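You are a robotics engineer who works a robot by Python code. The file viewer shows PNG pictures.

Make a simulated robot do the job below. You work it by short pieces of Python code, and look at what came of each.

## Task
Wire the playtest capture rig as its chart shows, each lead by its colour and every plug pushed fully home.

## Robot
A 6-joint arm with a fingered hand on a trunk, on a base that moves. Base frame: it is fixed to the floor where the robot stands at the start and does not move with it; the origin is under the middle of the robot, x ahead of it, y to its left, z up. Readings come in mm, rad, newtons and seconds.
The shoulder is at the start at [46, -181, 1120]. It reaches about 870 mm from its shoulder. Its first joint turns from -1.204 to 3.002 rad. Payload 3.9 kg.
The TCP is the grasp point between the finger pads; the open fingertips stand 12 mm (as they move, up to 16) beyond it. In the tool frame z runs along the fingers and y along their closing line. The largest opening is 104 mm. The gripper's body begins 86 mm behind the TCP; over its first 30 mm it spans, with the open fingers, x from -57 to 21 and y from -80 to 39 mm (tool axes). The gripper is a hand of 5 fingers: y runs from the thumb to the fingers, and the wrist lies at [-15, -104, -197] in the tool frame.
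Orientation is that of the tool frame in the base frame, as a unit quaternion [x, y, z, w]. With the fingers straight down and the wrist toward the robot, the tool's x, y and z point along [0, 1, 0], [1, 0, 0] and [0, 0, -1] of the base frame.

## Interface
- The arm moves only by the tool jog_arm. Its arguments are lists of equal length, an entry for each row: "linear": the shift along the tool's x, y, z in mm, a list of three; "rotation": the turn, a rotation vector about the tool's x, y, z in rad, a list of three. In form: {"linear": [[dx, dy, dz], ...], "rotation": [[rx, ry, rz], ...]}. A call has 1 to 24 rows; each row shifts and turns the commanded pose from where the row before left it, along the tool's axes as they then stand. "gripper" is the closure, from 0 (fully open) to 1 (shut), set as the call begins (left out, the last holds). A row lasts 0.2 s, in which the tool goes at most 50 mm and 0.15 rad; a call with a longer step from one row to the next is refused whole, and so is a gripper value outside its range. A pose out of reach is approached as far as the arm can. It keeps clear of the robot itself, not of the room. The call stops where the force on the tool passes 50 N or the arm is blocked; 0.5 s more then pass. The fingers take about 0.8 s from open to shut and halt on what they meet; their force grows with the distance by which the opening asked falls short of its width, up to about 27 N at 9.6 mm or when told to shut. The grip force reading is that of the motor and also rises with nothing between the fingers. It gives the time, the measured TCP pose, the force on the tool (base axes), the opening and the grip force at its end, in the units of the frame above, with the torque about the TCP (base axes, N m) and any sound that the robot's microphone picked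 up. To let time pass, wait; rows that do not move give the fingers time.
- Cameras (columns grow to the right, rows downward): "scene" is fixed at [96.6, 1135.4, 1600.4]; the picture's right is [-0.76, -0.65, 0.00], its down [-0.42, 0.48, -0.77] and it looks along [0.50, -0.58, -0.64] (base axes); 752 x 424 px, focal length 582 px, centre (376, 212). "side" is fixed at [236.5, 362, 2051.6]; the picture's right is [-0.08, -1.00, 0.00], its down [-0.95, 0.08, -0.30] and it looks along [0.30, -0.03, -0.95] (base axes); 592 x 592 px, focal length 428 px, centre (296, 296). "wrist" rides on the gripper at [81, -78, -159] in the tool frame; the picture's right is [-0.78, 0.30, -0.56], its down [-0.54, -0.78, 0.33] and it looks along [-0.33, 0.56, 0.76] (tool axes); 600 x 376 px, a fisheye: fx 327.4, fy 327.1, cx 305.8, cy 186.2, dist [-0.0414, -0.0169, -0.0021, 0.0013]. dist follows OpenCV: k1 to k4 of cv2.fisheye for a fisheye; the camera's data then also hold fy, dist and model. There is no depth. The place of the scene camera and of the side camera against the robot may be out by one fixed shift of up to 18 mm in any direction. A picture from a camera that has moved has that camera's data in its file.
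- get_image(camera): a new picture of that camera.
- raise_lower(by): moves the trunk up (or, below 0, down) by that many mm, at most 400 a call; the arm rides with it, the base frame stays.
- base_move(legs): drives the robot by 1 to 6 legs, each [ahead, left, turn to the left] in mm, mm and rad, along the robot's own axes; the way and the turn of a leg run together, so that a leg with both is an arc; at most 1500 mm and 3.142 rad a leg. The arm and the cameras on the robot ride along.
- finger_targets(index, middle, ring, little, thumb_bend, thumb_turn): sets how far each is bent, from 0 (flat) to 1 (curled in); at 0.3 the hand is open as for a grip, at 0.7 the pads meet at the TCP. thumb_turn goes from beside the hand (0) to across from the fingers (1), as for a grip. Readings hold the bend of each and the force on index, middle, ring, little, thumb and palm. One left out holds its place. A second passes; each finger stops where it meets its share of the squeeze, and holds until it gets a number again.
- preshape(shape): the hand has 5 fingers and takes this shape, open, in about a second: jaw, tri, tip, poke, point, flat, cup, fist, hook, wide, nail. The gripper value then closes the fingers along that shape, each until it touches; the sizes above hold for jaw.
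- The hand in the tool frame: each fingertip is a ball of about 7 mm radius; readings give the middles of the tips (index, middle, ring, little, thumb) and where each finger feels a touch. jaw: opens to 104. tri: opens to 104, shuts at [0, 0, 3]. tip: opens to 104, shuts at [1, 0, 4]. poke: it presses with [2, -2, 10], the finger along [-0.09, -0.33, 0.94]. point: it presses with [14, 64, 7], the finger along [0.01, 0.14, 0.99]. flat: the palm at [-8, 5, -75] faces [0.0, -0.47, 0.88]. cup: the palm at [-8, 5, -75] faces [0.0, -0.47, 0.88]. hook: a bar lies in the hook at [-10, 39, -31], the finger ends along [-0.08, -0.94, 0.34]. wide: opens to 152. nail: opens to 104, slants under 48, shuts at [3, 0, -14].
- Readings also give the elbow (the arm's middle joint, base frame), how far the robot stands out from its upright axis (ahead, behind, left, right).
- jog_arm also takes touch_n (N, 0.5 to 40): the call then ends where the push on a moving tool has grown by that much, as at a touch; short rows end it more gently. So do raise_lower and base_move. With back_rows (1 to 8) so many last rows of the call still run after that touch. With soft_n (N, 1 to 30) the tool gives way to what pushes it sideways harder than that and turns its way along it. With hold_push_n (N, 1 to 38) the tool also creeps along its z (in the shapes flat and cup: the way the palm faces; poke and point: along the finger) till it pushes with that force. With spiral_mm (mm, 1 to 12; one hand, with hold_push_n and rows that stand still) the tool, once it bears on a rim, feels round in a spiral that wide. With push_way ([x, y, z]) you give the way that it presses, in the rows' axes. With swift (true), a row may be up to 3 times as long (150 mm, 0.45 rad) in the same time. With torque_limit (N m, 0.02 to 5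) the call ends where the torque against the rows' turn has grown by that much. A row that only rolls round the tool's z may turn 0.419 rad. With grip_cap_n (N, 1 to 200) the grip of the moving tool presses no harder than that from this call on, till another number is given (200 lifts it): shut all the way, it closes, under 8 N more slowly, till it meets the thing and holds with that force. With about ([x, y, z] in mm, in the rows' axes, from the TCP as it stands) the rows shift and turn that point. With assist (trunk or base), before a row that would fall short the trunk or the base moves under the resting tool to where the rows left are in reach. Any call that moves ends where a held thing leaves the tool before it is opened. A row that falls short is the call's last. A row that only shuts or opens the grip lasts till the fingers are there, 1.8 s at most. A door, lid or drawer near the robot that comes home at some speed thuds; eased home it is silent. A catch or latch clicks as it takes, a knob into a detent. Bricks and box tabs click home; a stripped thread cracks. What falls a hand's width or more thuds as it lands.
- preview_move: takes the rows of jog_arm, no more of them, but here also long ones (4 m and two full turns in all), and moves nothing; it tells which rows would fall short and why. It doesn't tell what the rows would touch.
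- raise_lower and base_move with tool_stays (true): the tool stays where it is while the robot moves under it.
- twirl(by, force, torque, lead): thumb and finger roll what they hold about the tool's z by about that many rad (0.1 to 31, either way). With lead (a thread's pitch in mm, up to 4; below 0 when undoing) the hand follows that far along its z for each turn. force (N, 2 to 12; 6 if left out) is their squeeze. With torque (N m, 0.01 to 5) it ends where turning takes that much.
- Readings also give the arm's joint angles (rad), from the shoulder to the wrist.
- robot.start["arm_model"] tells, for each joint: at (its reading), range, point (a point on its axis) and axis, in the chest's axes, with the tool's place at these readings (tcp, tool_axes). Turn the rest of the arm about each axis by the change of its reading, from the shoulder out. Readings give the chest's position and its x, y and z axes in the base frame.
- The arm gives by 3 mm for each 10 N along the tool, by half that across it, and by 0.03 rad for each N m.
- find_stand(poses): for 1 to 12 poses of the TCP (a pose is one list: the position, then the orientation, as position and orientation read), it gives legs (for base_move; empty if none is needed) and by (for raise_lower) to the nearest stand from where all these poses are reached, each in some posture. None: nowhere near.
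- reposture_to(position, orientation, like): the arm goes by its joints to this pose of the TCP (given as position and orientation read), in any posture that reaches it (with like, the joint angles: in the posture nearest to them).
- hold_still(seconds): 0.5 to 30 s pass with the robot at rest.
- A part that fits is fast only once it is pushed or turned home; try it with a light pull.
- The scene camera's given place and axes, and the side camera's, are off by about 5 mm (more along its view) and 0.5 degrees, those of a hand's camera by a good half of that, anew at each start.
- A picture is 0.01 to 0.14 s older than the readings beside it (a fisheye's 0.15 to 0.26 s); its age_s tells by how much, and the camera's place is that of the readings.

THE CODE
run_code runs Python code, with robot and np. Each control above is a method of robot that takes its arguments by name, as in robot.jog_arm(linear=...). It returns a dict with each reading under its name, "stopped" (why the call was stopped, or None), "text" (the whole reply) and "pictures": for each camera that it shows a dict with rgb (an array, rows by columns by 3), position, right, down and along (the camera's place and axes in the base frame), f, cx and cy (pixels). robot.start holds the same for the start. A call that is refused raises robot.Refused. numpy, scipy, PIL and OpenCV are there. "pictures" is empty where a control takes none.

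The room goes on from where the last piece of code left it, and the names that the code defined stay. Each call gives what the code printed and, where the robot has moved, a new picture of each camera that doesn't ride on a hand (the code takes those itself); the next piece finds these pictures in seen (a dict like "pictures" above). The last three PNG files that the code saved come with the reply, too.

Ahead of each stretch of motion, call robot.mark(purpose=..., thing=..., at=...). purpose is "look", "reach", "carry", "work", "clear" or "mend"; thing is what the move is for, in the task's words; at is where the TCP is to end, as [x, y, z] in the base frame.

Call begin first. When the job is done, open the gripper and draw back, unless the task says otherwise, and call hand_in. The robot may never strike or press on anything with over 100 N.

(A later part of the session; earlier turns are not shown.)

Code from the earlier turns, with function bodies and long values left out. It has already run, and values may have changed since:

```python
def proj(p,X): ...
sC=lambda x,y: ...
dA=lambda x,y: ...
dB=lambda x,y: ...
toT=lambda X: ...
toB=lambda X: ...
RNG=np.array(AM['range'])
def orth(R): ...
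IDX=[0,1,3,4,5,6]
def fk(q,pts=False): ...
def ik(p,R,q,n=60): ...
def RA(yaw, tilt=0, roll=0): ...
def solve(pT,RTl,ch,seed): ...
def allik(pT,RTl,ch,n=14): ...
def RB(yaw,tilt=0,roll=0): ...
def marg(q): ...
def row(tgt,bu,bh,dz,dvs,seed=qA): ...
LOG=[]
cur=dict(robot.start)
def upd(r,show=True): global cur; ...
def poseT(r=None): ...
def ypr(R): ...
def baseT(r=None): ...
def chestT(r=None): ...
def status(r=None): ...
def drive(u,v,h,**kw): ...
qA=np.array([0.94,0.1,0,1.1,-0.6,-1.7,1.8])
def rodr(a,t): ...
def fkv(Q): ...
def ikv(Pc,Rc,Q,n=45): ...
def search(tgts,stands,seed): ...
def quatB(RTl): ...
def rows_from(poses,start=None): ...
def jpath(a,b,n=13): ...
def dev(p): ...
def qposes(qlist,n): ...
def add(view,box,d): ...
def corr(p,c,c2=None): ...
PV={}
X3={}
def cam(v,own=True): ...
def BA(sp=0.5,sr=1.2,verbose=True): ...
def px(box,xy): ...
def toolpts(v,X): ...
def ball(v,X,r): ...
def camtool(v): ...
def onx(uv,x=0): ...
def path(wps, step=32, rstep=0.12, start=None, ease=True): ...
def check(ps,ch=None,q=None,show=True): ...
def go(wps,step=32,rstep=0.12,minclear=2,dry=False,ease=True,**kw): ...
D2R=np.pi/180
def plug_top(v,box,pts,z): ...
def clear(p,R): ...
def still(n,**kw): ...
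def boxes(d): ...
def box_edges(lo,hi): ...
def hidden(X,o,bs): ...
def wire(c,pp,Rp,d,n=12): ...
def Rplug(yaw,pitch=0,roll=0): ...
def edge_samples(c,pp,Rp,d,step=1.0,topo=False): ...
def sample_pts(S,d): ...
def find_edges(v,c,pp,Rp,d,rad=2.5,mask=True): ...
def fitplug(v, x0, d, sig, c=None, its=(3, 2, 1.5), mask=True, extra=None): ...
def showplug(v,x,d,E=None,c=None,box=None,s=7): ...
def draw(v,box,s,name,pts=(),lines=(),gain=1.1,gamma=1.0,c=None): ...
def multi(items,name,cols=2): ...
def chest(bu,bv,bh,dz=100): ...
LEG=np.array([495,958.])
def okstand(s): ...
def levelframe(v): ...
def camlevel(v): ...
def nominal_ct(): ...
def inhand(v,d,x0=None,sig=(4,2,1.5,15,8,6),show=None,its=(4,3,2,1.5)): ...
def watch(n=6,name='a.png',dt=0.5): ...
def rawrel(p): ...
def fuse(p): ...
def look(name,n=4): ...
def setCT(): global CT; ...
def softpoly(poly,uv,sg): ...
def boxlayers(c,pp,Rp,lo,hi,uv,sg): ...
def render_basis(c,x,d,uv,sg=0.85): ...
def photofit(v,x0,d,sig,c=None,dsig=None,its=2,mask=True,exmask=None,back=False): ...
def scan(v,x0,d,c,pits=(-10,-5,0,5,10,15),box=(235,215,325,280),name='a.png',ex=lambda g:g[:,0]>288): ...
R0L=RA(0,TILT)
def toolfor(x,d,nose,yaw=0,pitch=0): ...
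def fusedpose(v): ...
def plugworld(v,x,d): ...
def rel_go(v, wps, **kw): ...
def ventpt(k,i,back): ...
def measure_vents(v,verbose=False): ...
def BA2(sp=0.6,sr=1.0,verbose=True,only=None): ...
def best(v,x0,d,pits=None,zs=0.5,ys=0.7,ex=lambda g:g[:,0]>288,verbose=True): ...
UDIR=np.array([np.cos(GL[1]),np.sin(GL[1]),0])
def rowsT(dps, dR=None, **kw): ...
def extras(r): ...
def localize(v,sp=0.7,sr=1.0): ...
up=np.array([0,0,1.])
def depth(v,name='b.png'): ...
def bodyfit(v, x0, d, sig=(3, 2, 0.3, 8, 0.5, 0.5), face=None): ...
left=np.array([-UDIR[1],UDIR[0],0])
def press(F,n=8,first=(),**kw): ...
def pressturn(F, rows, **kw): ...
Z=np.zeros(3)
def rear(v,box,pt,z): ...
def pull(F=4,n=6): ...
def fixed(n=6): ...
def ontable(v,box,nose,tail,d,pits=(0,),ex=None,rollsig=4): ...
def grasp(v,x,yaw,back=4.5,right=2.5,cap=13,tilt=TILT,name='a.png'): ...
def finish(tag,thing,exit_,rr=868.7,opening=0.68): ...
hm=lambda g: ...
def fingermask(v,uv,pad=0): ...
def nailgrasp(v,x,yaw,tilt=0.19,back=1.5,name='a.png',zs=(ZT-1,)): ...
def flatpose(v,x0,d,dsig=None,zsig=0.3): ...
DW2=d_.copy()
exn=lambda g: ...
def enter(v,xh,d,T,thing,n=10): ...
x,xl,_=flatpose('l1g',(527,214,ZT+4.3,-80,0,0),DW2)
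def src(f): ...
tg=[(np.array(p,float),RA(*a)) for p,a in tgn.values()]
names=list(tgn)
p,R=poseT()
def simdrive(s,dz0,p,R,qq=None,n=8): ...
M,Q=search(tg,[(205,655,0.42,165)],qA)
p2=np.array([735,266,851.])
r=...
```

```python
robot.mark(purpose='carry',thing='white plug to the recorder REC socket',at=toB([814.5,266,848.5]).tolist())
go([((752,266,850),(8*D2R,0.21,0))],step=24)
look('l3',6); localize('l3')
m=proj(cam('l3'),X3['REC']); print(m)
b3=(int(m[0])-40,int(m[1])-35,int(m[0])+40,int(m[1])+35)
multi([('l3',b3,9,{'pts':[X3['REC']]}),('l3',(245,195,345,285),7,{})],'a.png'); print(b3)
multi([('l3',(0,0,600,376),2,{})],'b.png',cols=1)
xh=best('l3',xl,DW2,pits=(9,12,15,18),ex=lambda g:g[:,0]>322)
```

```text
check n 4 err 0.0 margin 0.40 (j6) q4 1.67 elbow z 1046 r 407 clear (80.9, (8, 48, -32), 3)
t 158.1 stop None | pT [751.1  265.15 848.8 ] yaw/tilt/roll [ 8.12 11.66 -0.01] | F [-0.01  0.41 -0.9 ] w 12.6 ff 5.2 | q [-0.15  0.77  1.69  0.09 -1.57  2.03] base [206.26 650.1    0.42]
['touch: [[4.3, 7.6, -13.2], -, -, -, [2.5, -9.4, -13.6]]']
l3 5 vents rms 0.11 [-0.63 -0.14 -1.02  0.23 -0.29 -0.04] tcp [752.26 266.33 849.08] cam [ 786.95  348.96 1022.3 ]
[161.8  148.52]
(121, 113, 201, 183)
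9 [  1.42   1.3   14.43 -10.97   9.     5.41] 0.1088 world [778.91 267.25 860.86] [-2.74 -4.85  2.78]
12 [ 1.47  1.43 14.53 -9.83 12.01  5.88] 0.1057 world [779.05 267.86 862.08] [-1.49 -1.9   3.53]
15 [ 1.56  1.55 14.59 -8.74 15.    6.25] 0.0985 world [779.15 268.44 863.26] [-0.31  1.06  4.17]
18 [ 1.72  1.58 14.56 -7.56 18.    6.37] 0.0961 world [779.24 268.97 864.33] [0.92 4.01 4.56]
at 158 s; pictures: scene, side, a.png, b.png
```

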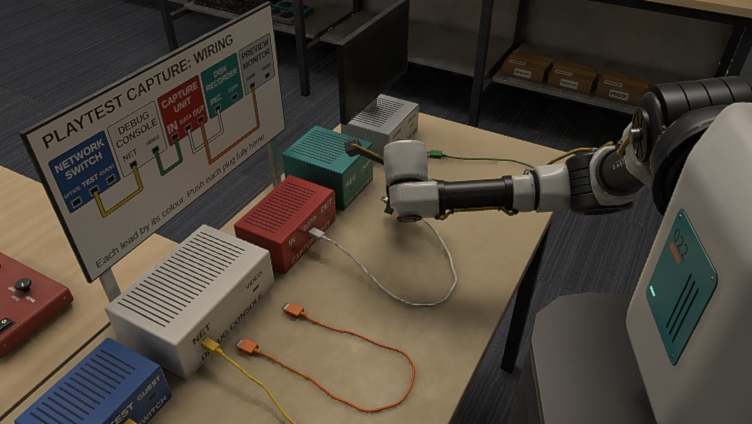

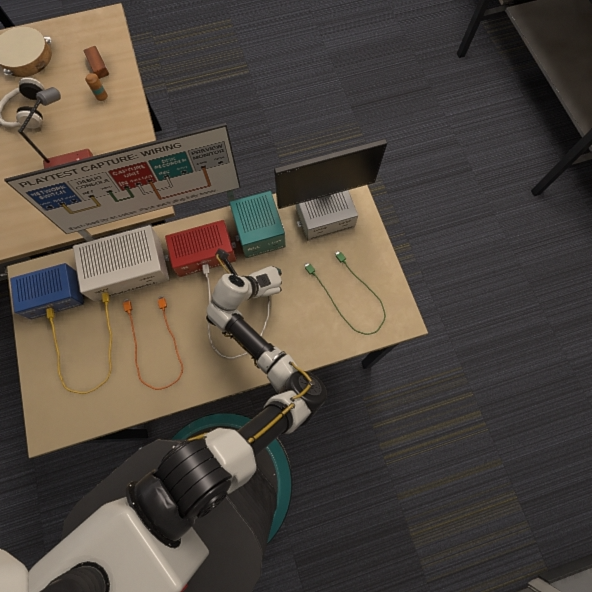

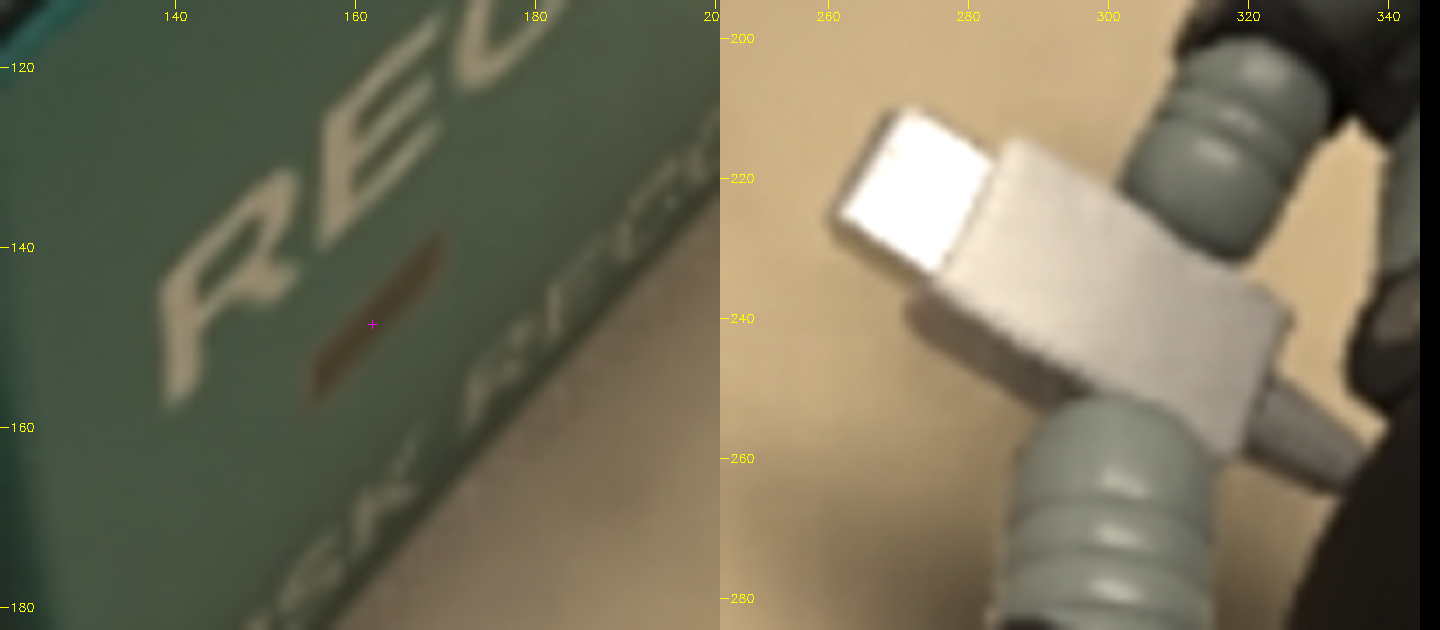

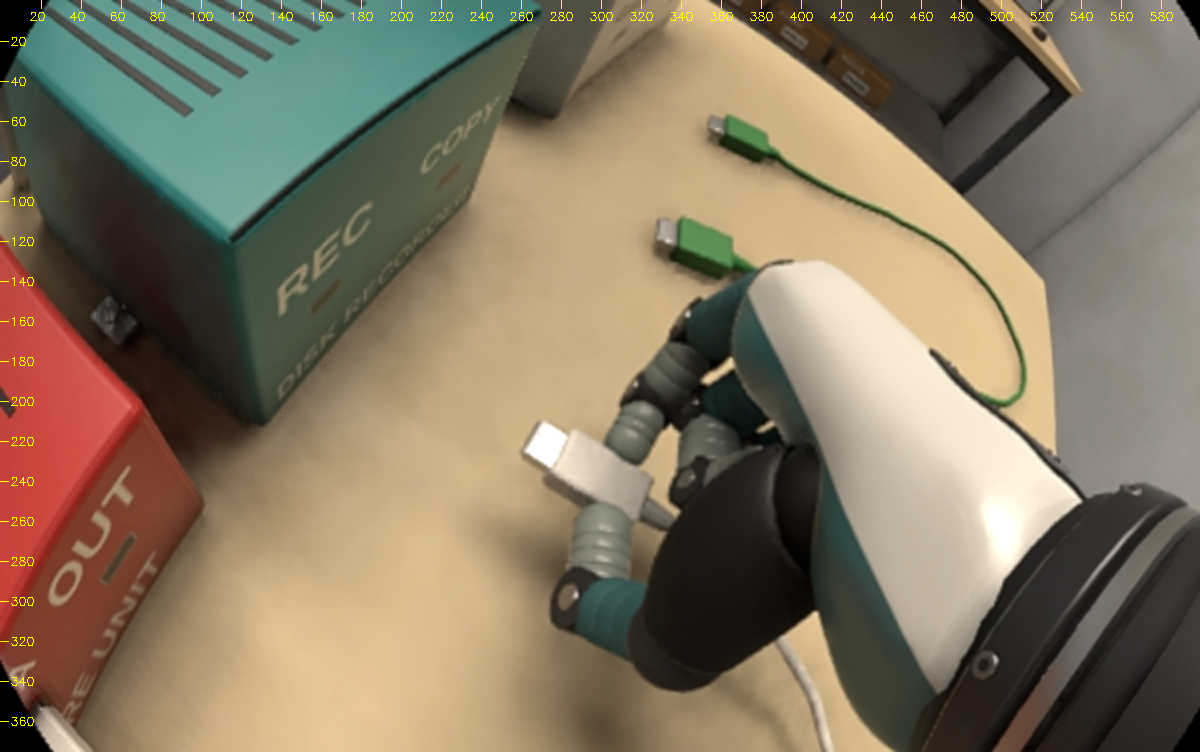

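```python
add('l3',(121,113,9),{'REC':(376,319.5)})
m=proj(cam('l3'),X3['OUT']); b4=(int(m[0])-30,int(m[1])-30,int(m[0])+30,int(m[1])+30); print(b4)
m=proj(cam('l2'),X3['REC']); b5=(int(m[0])-30,int(m[1])-30,int(m[0])+30,int(m[1])+30); print(b5)
x0=np.array([1.4,1.8,13.6,-9,14.5,3])
xh=best('l3',x0,DW2,pits=(12,15,18,21),zs=0.3,ys=1.2,ex=lambda g:g[:,0]>322)
xh2=best('l2',x0,DW2,pits=(12,15,18,21),zs=0.3,ys=1.2,ex=lambda g:g[:,0]>322)
multi([('l3',b4,9,{'pts':[X3['OUT']]}),('l2',b5,9,{'pts':[X3['REC']]}),showplug('l3',xh,DW2,c=camlevel('l3')),showplug('l2',xh2,DW2,c=camlevel('l2'))],'a.png')
```

```text
(28, 249, 88, 309)
(49, 76, 109, 136)
12 [ 1.56  0.98 13.65 -9.77 12.01  5.51] 0.103 world [778.99 267.41 861.21] [-1.44 -1.9   3.17]
15 [ 1.66  1.08 13.69 -8.69 15.    5.87] 0.0964 world [779.09 267.98 862.36] [-0.26  1.06  3.8 ]
18 [ 1.81  1.13 13.69 -7.49 18.    5.99] 0.0942 world [779.18 268.53 863.46] [0.98 4.01 4.21]
21 [ 2.02  1.13 13.64 -6.27 20.99  5.93] 0.0979 world [779.25 269.04 864.5 ] [2.23 6.97 4.44]
12 [ 1.69  1.57 13.82 -8.81 12.    2.06] 0.07 world [709.72 267.   865.75] [-3.77 -1.91 -0.18]
15 [ 1.79  1.65 13.81 -7.74 15.    2.44] 0.0711 world [709.84 267.53 866.86] [-2.62  1.05  0.45]
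18 [ 1.97  1.66 13.78 -6.52 18.    2.48] 0.0747 world [709.97 268.04 867.93] [-1.36  4.    0.78]
21 [ 2.24  1.63 13.73 -5.23 20.99  2.3 ] 0.0824 world [710.11 268.53 868.96] [-0.05  6.97  0.9 ]
at 158 s; pictures: a.png
```

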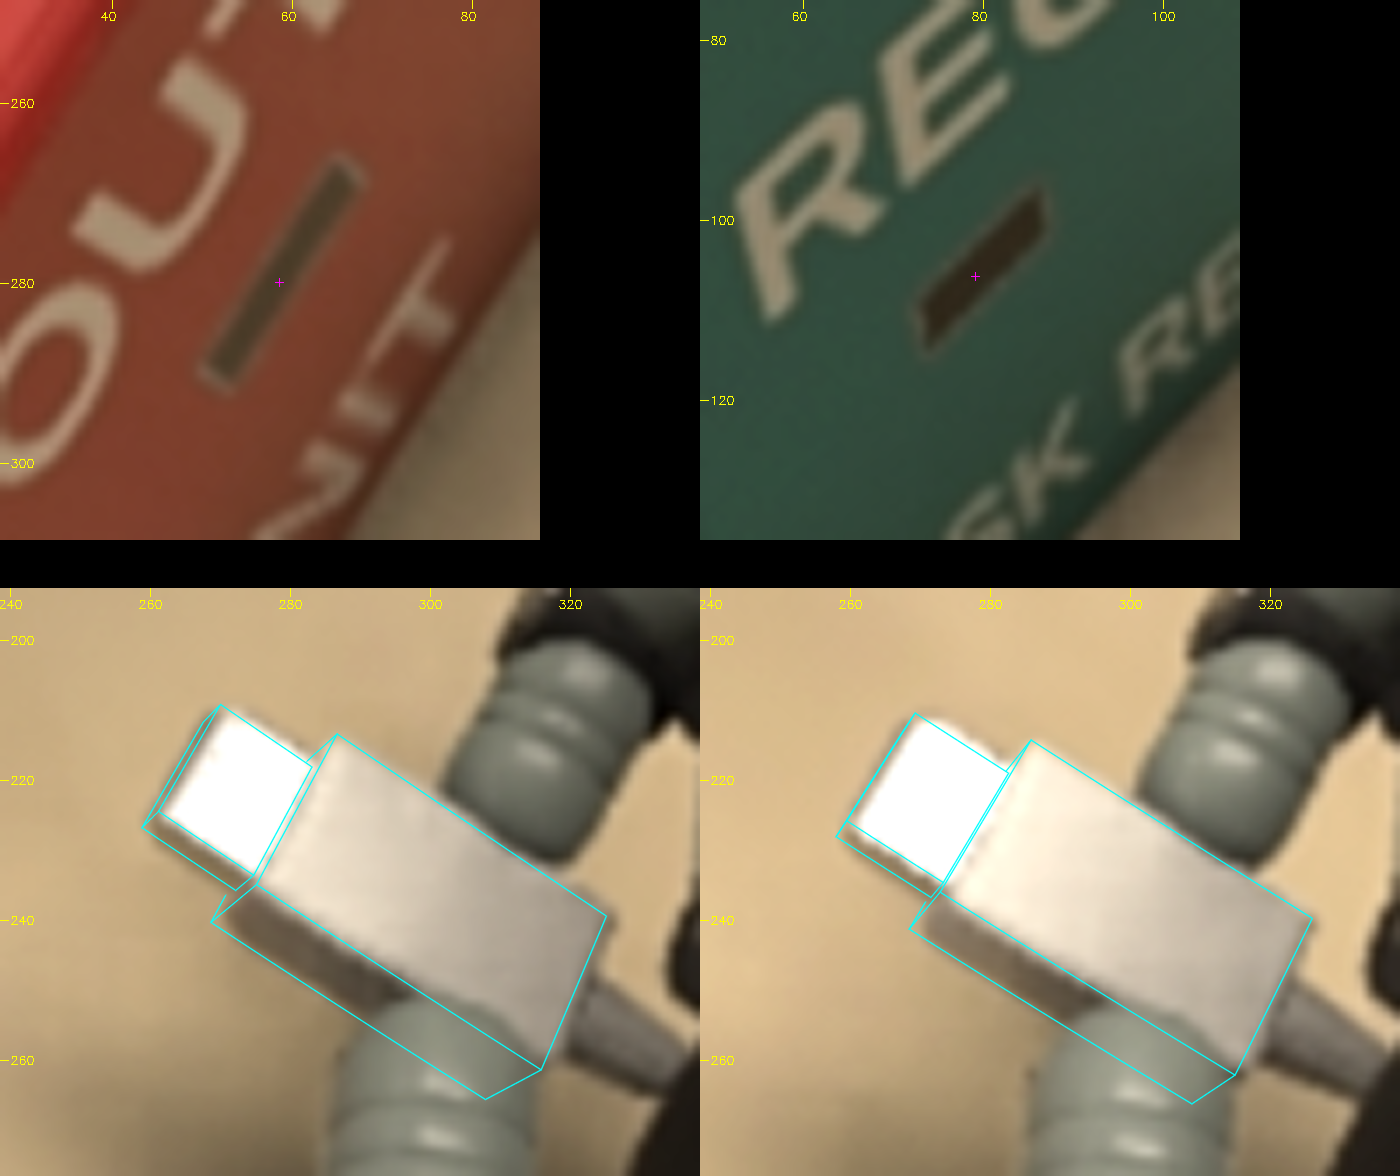

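```python
add('l3',(28,249,9),{'OUT':(282,274)}); add('l2',(49,76,9),{'REC':(282,271)})
BA2(verbose=False); print({k:X3[k] for k in ('REC','OUT','DATA')},PV['l3'],PV['l2'])
xh=best('l3',np.array([1.6,1.2,13.6,-8.6,15.5,4]),DW2,pits=(15.5,),zs=0.3,ys=1.2,ex=lambda g:g[:,0]>322)
T=X3['REC'].copy(); T[2]=862.1
print(toolfor(xh,DW2,T-9*UDIR,yaw=-1))
rel_go('l3',[toolfor(xh,DW2,T-9*UDIR,yaw=-1)],step=20)
look('l4',6); localize('l4')
xh=best('l4',xh,DW2,pits=(12,15.5,19),zs=0.3,ys=1.2,ex=lambda g:g[:,0]>322)
multi([('l4',(215,175,345,285),7,{'pts':[T]}),showplug('l4',xh,DW2,c=camlevel('l4'))],'a.png'); print(T)
```

```text
{'REC': array([849.81, 268.23, 862.64]), 'OUT': array([850.39, 363.19, 862.39]), 'DATA': array([850.49, 421.68, 862.49])} [-0.24  0.01 -1.06 -0.02 -0.45  0.12] [-0.05  0.18  0.01 -0.08 -0.02 -0.08]
15.5 [ 1.91  0.84 13.71 -8.45 15.5   5.7 ] 0.0971 world [778.97 267.88 862.61] [-0.03  1.55  3.7 ]
(array([813.32, 266.38, 849.53]), array([ 0.12,  0.17, -0.06]))
check n 5 err 0.0 margin 0.44 (j6) q4 1.33 elbow z 1025 r 384 clear (19.9, (8, 48, -32), 3)
t 159.7 stop None | pT [815.38 266.91 849.8 ] yaw/tilt/roll [ 7.11  9.8  -3.32] | F [-0.04 -0.2  -0.2 ] w 12.6 ff 5.7 | q [ 0.18  0.61  1.35 -0.13 -1.54  1.81] base [206.26 650.1    0.42]
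['touch: [[3.9, 7.9, -11.8], -, -, -, [2.2, -9.2, -13.8]]']
l4 16 vents rms 0.12 [-0.11  0.52 -0.15 -0.88  0.7   0.21] tcp [814.71 267.87 849.1 ] cam [ 855.96  360.62 1016.35]
12 [ 1.07  0.16 13.49 -6.15 12.01  0.55] 0.1815 world [841.37 269.67 860.33] [ 0.82 -3.64 -4.49]
15.5 [ 1.31  0.58 13.55 -5.77 15.51  1.9 ] 0.1665 world [841.61 270.37 861.63] [ 1.49 -0.19 -3.03]
19 [ 1.64  0.9  13.57 -5.19 19.    2.9 ] 0.1602 world [841.84 271.05 862.86] [ 2.34  3.25 -1.88]
[849.81 268.23 862.1 ]
at 160 s; pictures: scene, side, a.png
```

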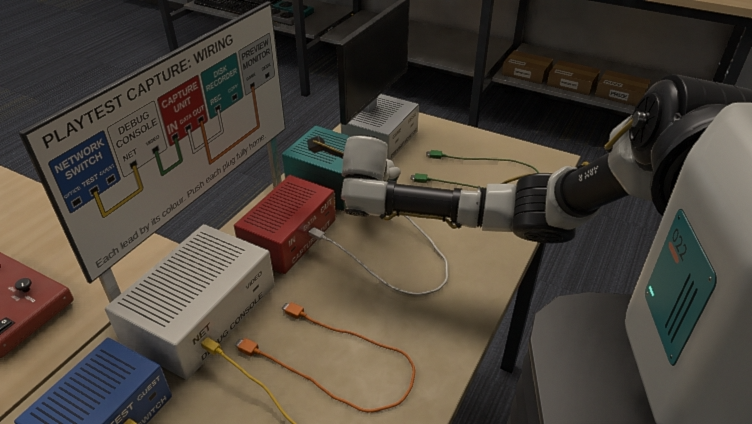

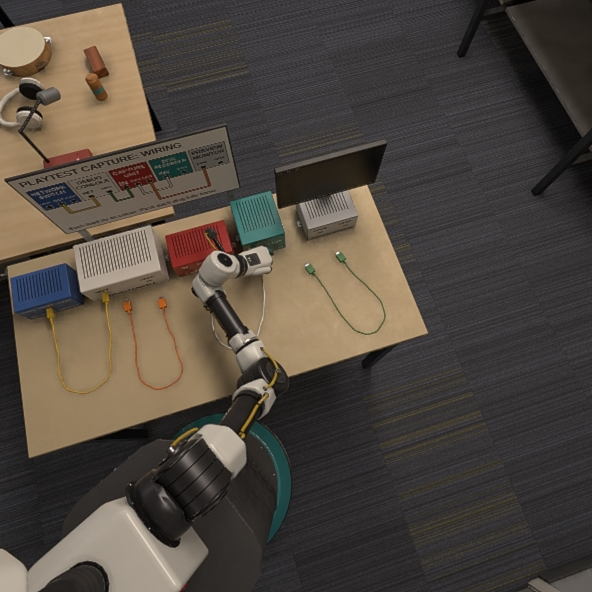

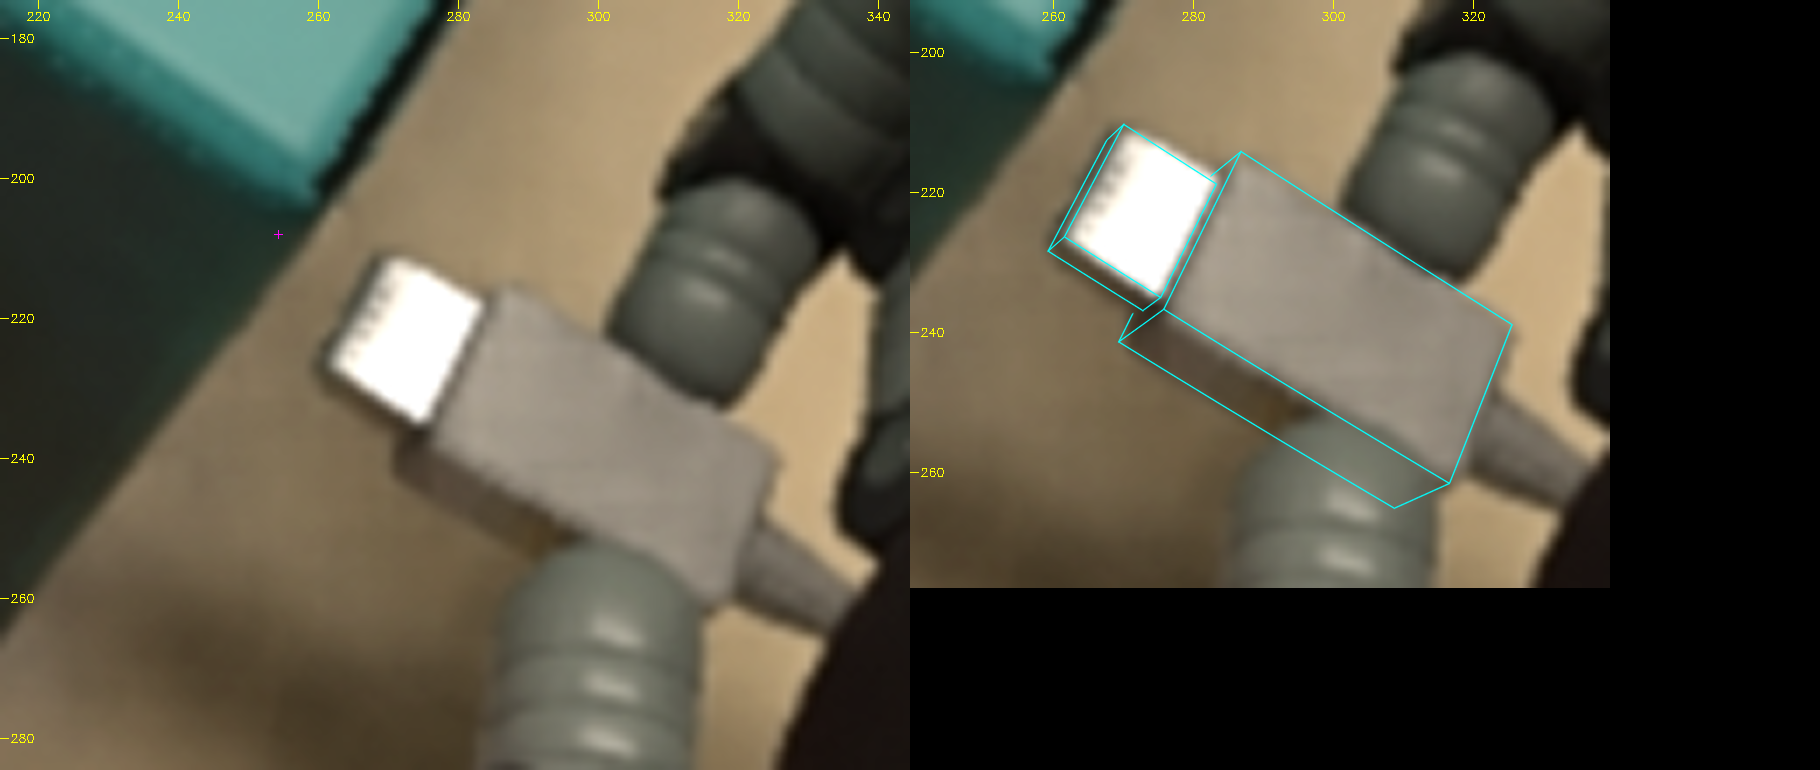

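```python
xh=best('l4',np.array([1.4,0.6,13.6,-6,16.5,3]),DW2,pits=(16.5,),zs=0.3,ys=1.2,ex=lambda g:g[:,0]>322)
xh[5]=3.2
enter('l4',xh,DW2,T,'white plug into REC')
```

```text
16.5 [ 1.4   0.6  13.44 -5.56 16.5   2.06] 0.1637 world [841.66 270.5  861.87] [ 1.78  0.79 -2.82]
check n 2 err 0.0 margin 0.46 (j6) q4 1.27 elbow z 1028 r 385 clear (13.4, (10, 35, -65), 3)
t 160.7 stop None | pT [820.37 265.4  850.6 ] yaw/tilt/roll [ 4.11  8.92 -1.64] | F [-0.36  0.69  0.  ] w 12.1 ff 5.2 | q [ 0.23  0.61  1.3  -0.1  -1.56  1.82] base [206.26 650.1    0.42]
['touch: [[4.5, 8.2, -12.2], -, -, -, [0.9, -9.3, -14.2]]']
t 162.2 stop stopped in row 5: the force on the tool changed by as much as was asked; the commanded pose now lies on the row's line, as far along as the tool got | pT [824.9  266.46 850.5 ] yaw/tilt/roll [ 4.33  9.03 -1.68] | F [-2.35 -0.92 -0.3 ] w 11.6 ff 10.7 | q [ 0.26  0.6   1.27 -0.12 -1.55  1.81] base [206.16 650.12   0.42]
[2.9, 13.1, -12.9] [2.1, -15.2, -15.6] [9.4, 0.0, 0.0, 0.0, 9.7, 0.0] torque [ 0.03 -0.01  0.02] ['touch: [[0.7, 7.8, -11.0], -, -, -, [1.5, -8.6, -12.9]]', "stopped in row 5: the force on the tool changed by as much as was asked; the commanded pose now lies on the row's line, as far along as the tool got"]
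l4e 16 vents rms 0.10 [ 0.17  0.11 -0.83 -0.31  0.18  0.29] tcp [824.75 266.64 851.24] cam [ 872.71  352.54 1020.35]
nose if unmoved [ 2.15 -0.65  1.59] [-1.06  0.02 -0.08]
at 162 s; pictures: scene, side, b.png
```

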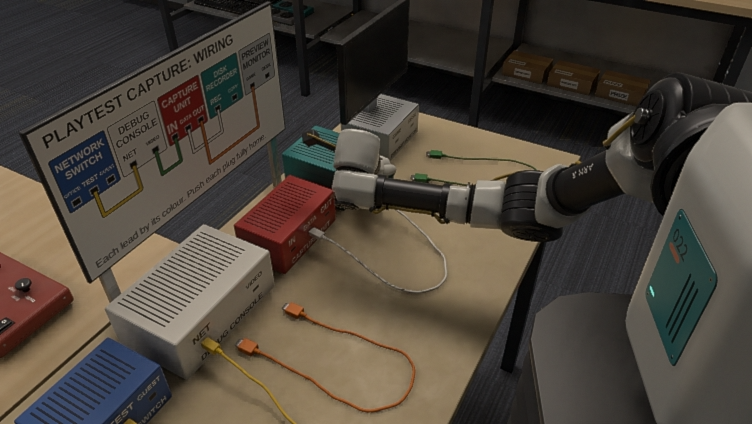

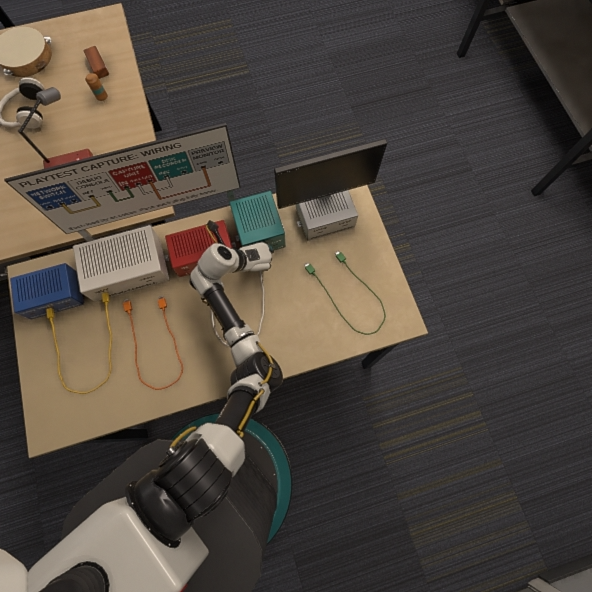

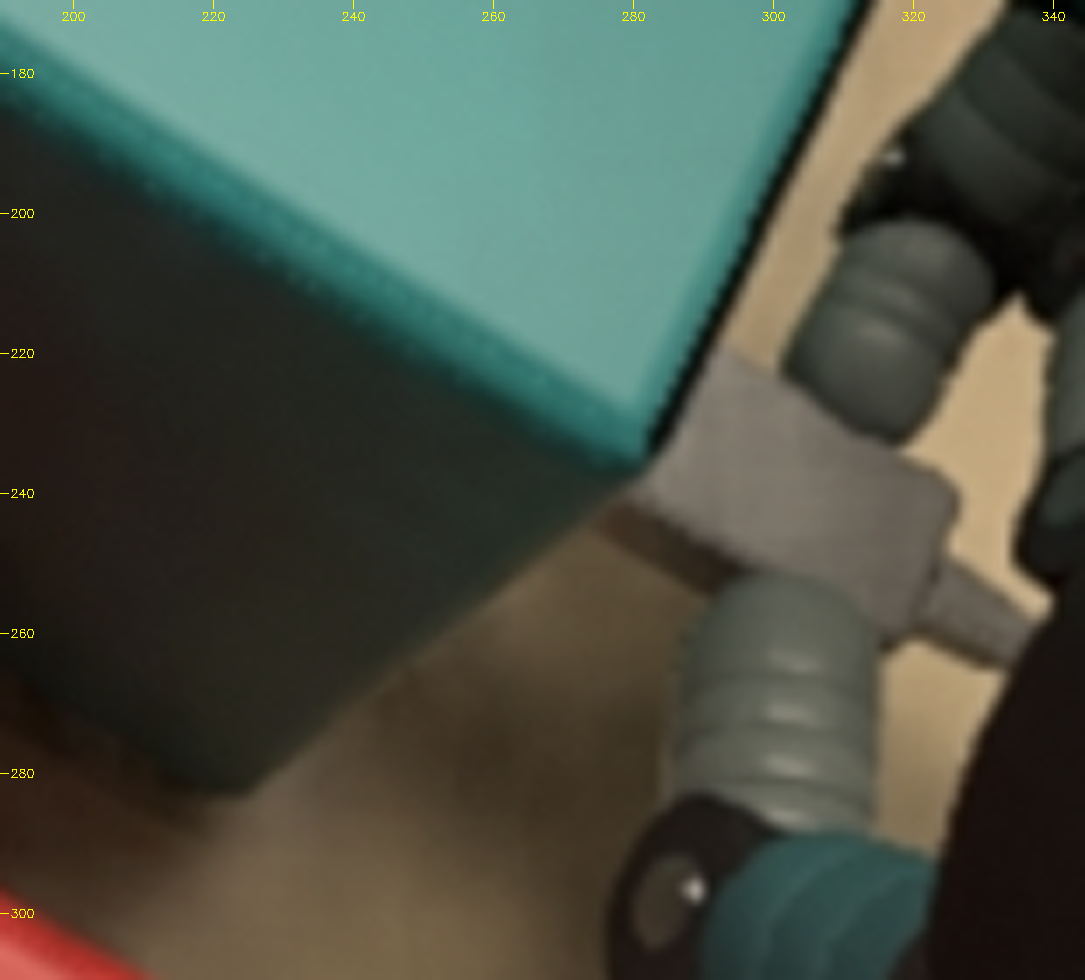

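```python
p,R=fusedpose('l4e'); Rl=R@R0L.T; nose,ang=plugworld('l4e',xh,DW2); c0=p+Rl@xh[:3]
xb=bodyfit('l4e',np.r_[c0,ang],DW2,face=(849.7,920)); print(c0,ang,'nose',xb[:3]+Rplug(*xb[3:]*D2R)[:,0]*(DW2[0]/2+DW2[3])-T)
for v in ('l4',):
    p,R=fusedpose(v); Rl=R@R0L.T; nose,ang=plugworld(v,xh,DW2); c1=p+Rl@xh[:3]; print(c1,ang); bodyfit(v,np.r_[c1,ang],DW2)
multi([showplug('l4e',xb,DW2,c=cam('l4e')),('l4',(245,190,345,274),7,{})],'a.png')
```

```text
l4e body [828.38 268.69 863.68   1.83   0.02  -0.15] front [841.69 269.11 863.68]
[829.88 268.   863.68] [-1.06  0.02 -0.08] nose [0.65 1.16 1.58]
[819.58 269.82 861.57] [ 1.78  0.79 -1.67]
l4 body [819.75 270.73 861.66  -0.17   0.48  -1.77] front [833.07 270.69 861.77]
at 162 s; pictures: a.png
```

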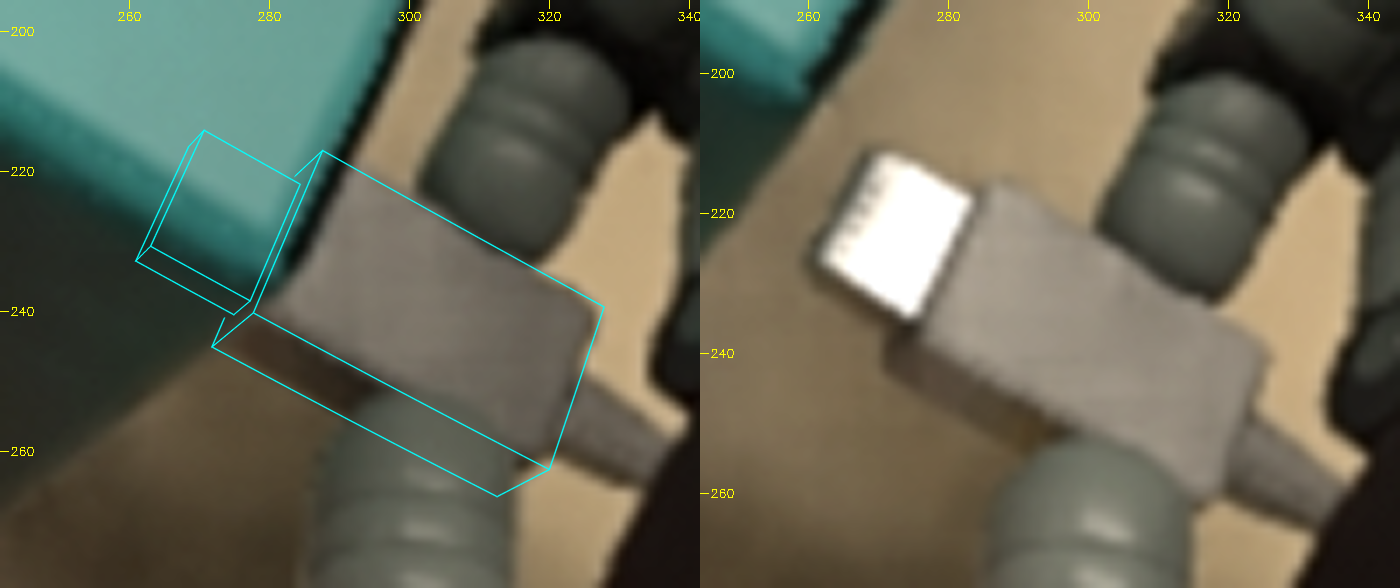

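```python
r=press(5,n=3,first=[-0.45*up]*3)
depth('l5'); print(plugworld('l5',xh,DW2)[0]-T)
p,R=fusedpose('l5'); Rl=R@R0L.T; nose,ang=plugworld('l5',xh,DW2); c0=p+Rl@xh[:3]
xb=bodyfit('l5',np.r_[c0,ang],DW2,face=(849.7,920)); print(c0,ang,'nose',xb[:3]+Rplug(*xb[3:]*D2R)[:,0]*(DW2[0]/2+DW2[3])-T)
```

```text
t 163.8 stop None | pT [823.59 263.77 848.3 ] yaw/tilt/roll [ 4.22  8.9  -1.77] | F [-3.56 -1.78 -0.5 ] w 11.1 ff 12.2 | q [ 0.26  0.59  1.26 -0.12 -1.55  1.81] base [206.14 650.02   0.42]
[4.8, 11.1, -13.1] [2.6, -15.4, -15.1] [12.4, 0.1, 0.0, 0.0, 11.3, 0.1] torque [ 0.   -0.07 -0.02] ['mean force: [-4.09, -1.66, 0.17]', 'touch: [[4.5, 8.5, -11.5], -, -, -, [0.3, -8.8, -12.5]]']
l5 15 vents rms 0.08 [ 0.21 -0.12 -0.6  -0.3   0.41  0.48] tcp [824.6  265.32 849.44] cam [ 873.14  351.16 1018.41]
[ 2.03 -2.04 -0.27]
l5 body [829.33 267.33 861.87   2.24  -0.13  -0.18] front [842.64 267.85 861.84]
[829.76 266.67 861.87] [-1.22 -0.1  -0.11] nose [ 1.6  -0.04 -0.28]
at 164 s; pictures: scene, side, b.png
```

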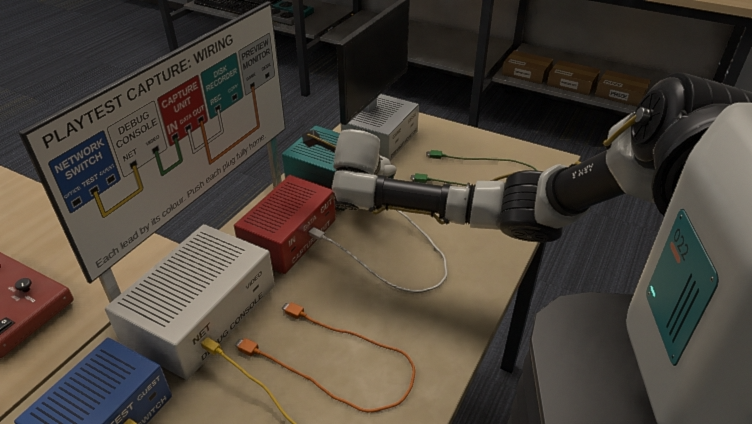

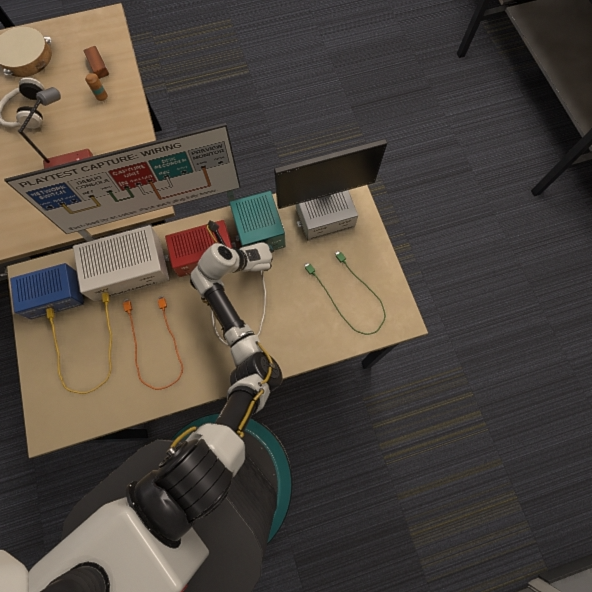

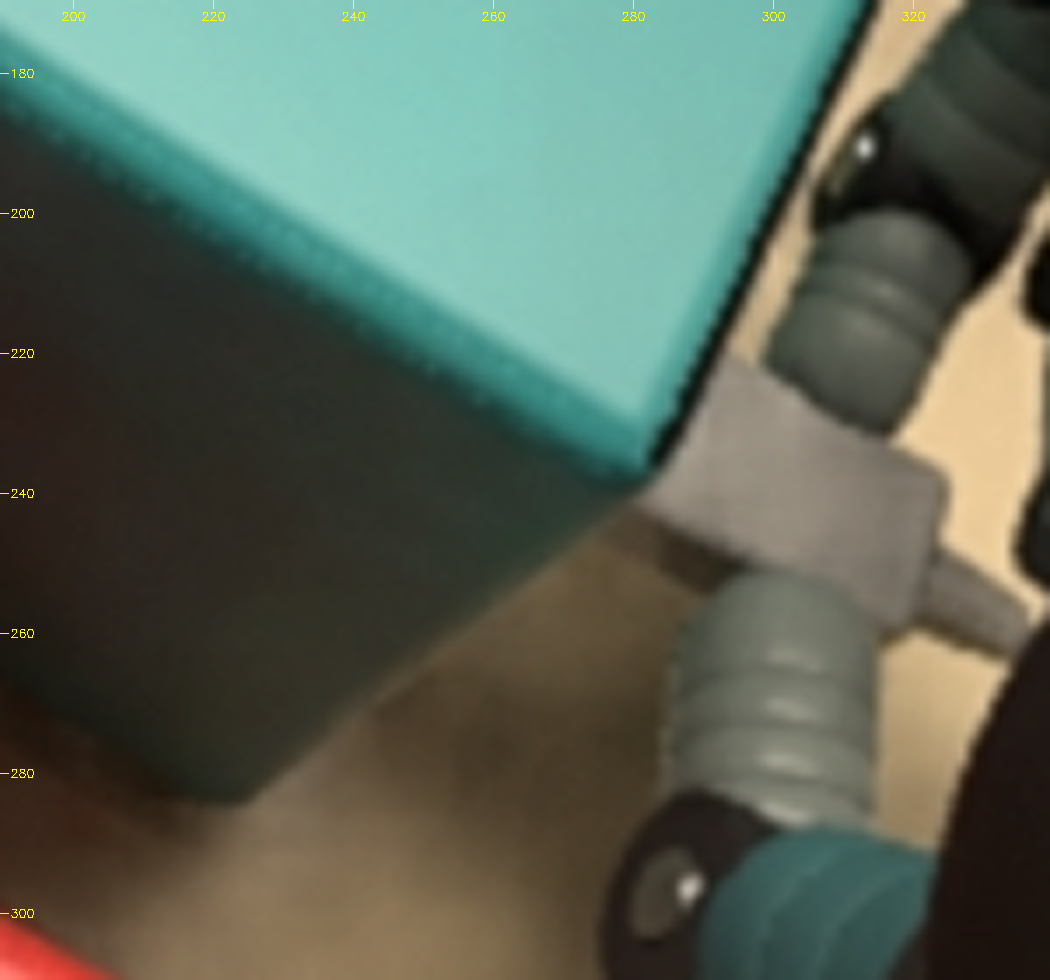

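```python
r=pressturn(17,[(Z,Z)]+[(0.4*left,-1.2*D2R*up)]*6+[(Z,Z)]*6,gripper=1.0,grip_cap_n=20)
depth('l6')
p,R=fusedpose('l6'); Rl=R@R0L.T; nose,ang=plugworld('l6',xh,DW2); c0=p+Rl@xh[:3]; print(c0,ang)
```

```text
t 166.6 stop None | pT [834.17 266.26 848.4 ] yaw/tilt/roll [-3.21  8.82 -1.86] | F [-17.52  -0.05   2.9 ] w 10.6 ff 20.2 | q [ 0.39  0.55  1.1  -0.19 -1.57  1.87] base [206.16 650.12   0.42]
[4.1, 12.2, -13.6] [0.3, -12.6, -15.6] [20.9, 0.0, 0.1, 0.0, 18.3, 0.0] torque [ 0.05 -0.2  -0.05] ['mean force: [-12.27, -3.83, 1.07]', 'touch: [[3.6, 8.3, -13.0], -, -, -, [0.5, -9.1, -15.4]]', 'heard: snap']
l6 17 vents rms 0.16 [ 0.24  0.04 -1.27  0.04 -0.25 -0.45] tcp [834.54 267.21 849.14] cam [ 893.99  346.84 1017.67]
[839.85 267.94 861.56] [-8.5  -0.21 -0.34]
at 167 s; pictures: scene, side, b.png
```

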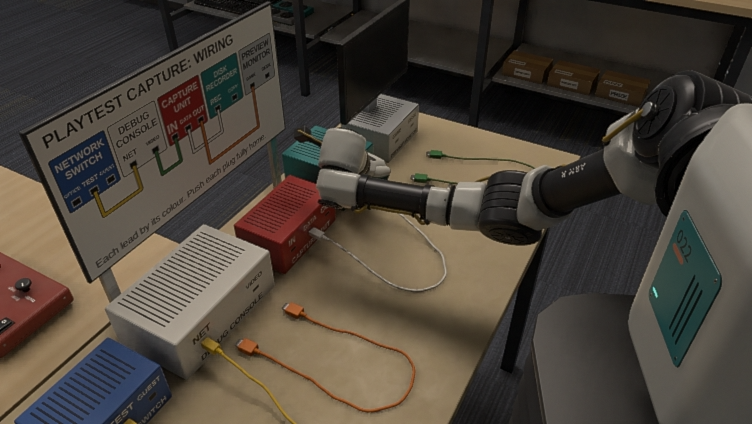

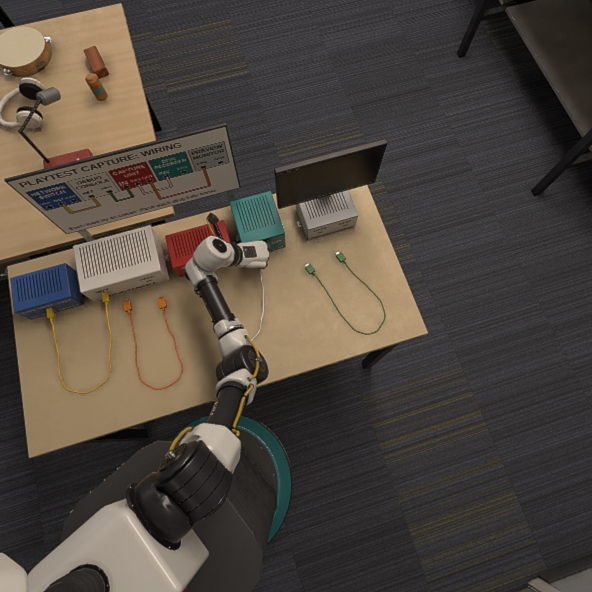

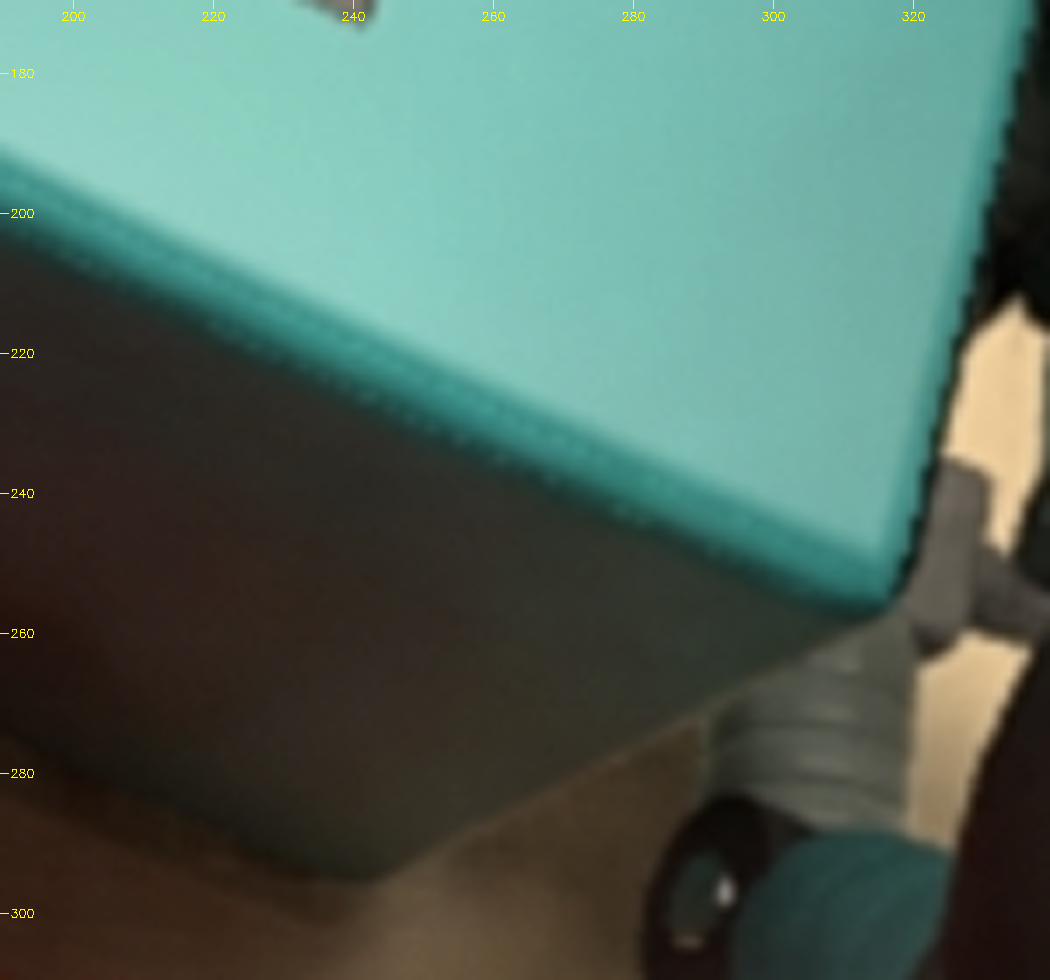

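```python
ex_=[((785,320,884),(0,0.2,0)),((770,450,884),(0,0.2,0)),((776,570,856),(0,0.2,0))]
p,R=poseT(); check(path([(p+[-5,0,24],tuple(ypr(R)))]+ex_,step=26))
ok=finish('m0','white plug in REC',ex_,opening=0.64)
multi([('m0',(0,0,600,376),2,{})],'a.png',cols=1)
```

```text
check n 15 err 0.0 margin 0.13 (j6) q4 1.13 elbow z 985 r 252 clear (6.5, (10, 35, -65), 3)
t 168.2 stop None | pT [828.57 268.72 848.1 ] yaw/tilt/roll [-2.84  9.19 -1.69] | F [ 5.34 -0.86 -1.6 ] w 10.2 ff 19.6 | q [ 0.33  0.56  1.18 -0.17 -1.6   1.88] base [206.26 650.1    0.42]
[4.7, 11.8, -13.0] [5.0, -14.2, -15.4] [22.4, 0.0, 0.1, 0.0, 16.2, 0.0] torque [0.01 0.11 0.04] ['mean force: [0.44, -1.27, -0.38]', 'touch: [[6.2, 7.8, -11.8], -, -, -, [5.1, -9.0, -14.6]]']
pull force [ 5.34 -0.86 -1.6 ] went back [ 5.6  -2.46  0.3 ]
t 170.9 stop None | pT [828.53 268.53 847.7 ] yaw/tilt/roll [-2.96  9.19 -1.68] | F [ 0.38 -0.6  -0.3 ] w 38.0 ff 0.0 | q [ 0.34  0.56  1.17 -0.17 -1.6   1.88] base [206.26 650.1    0.42]
[0.0, 0.1, 0.0, 0.0, 0.0, 0.0] [1.9, 26.4, -13.4] [2.2, -26.4, -15.1] []
check n 15 err 0.0 margin 0.13 (j6) q4 1.20 elbow z 984 r 249 clear (11.8, (10, 35, -65), 3)
t 174.3 stop None | pT [773.22 569.79 855.8 ] yaw/tilt/roll [-0.07 11.39 -0.42] | F [ 0.25 -0.26 -0.4 ] w 38.0 ff 0.0 | q [ 0.42 -0.1   1.29 -0.78 -1.8   1.96] base [206.26 650.1    0.42]
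m0 few vents
at 174 s; pictures: scene, side, a.png
```

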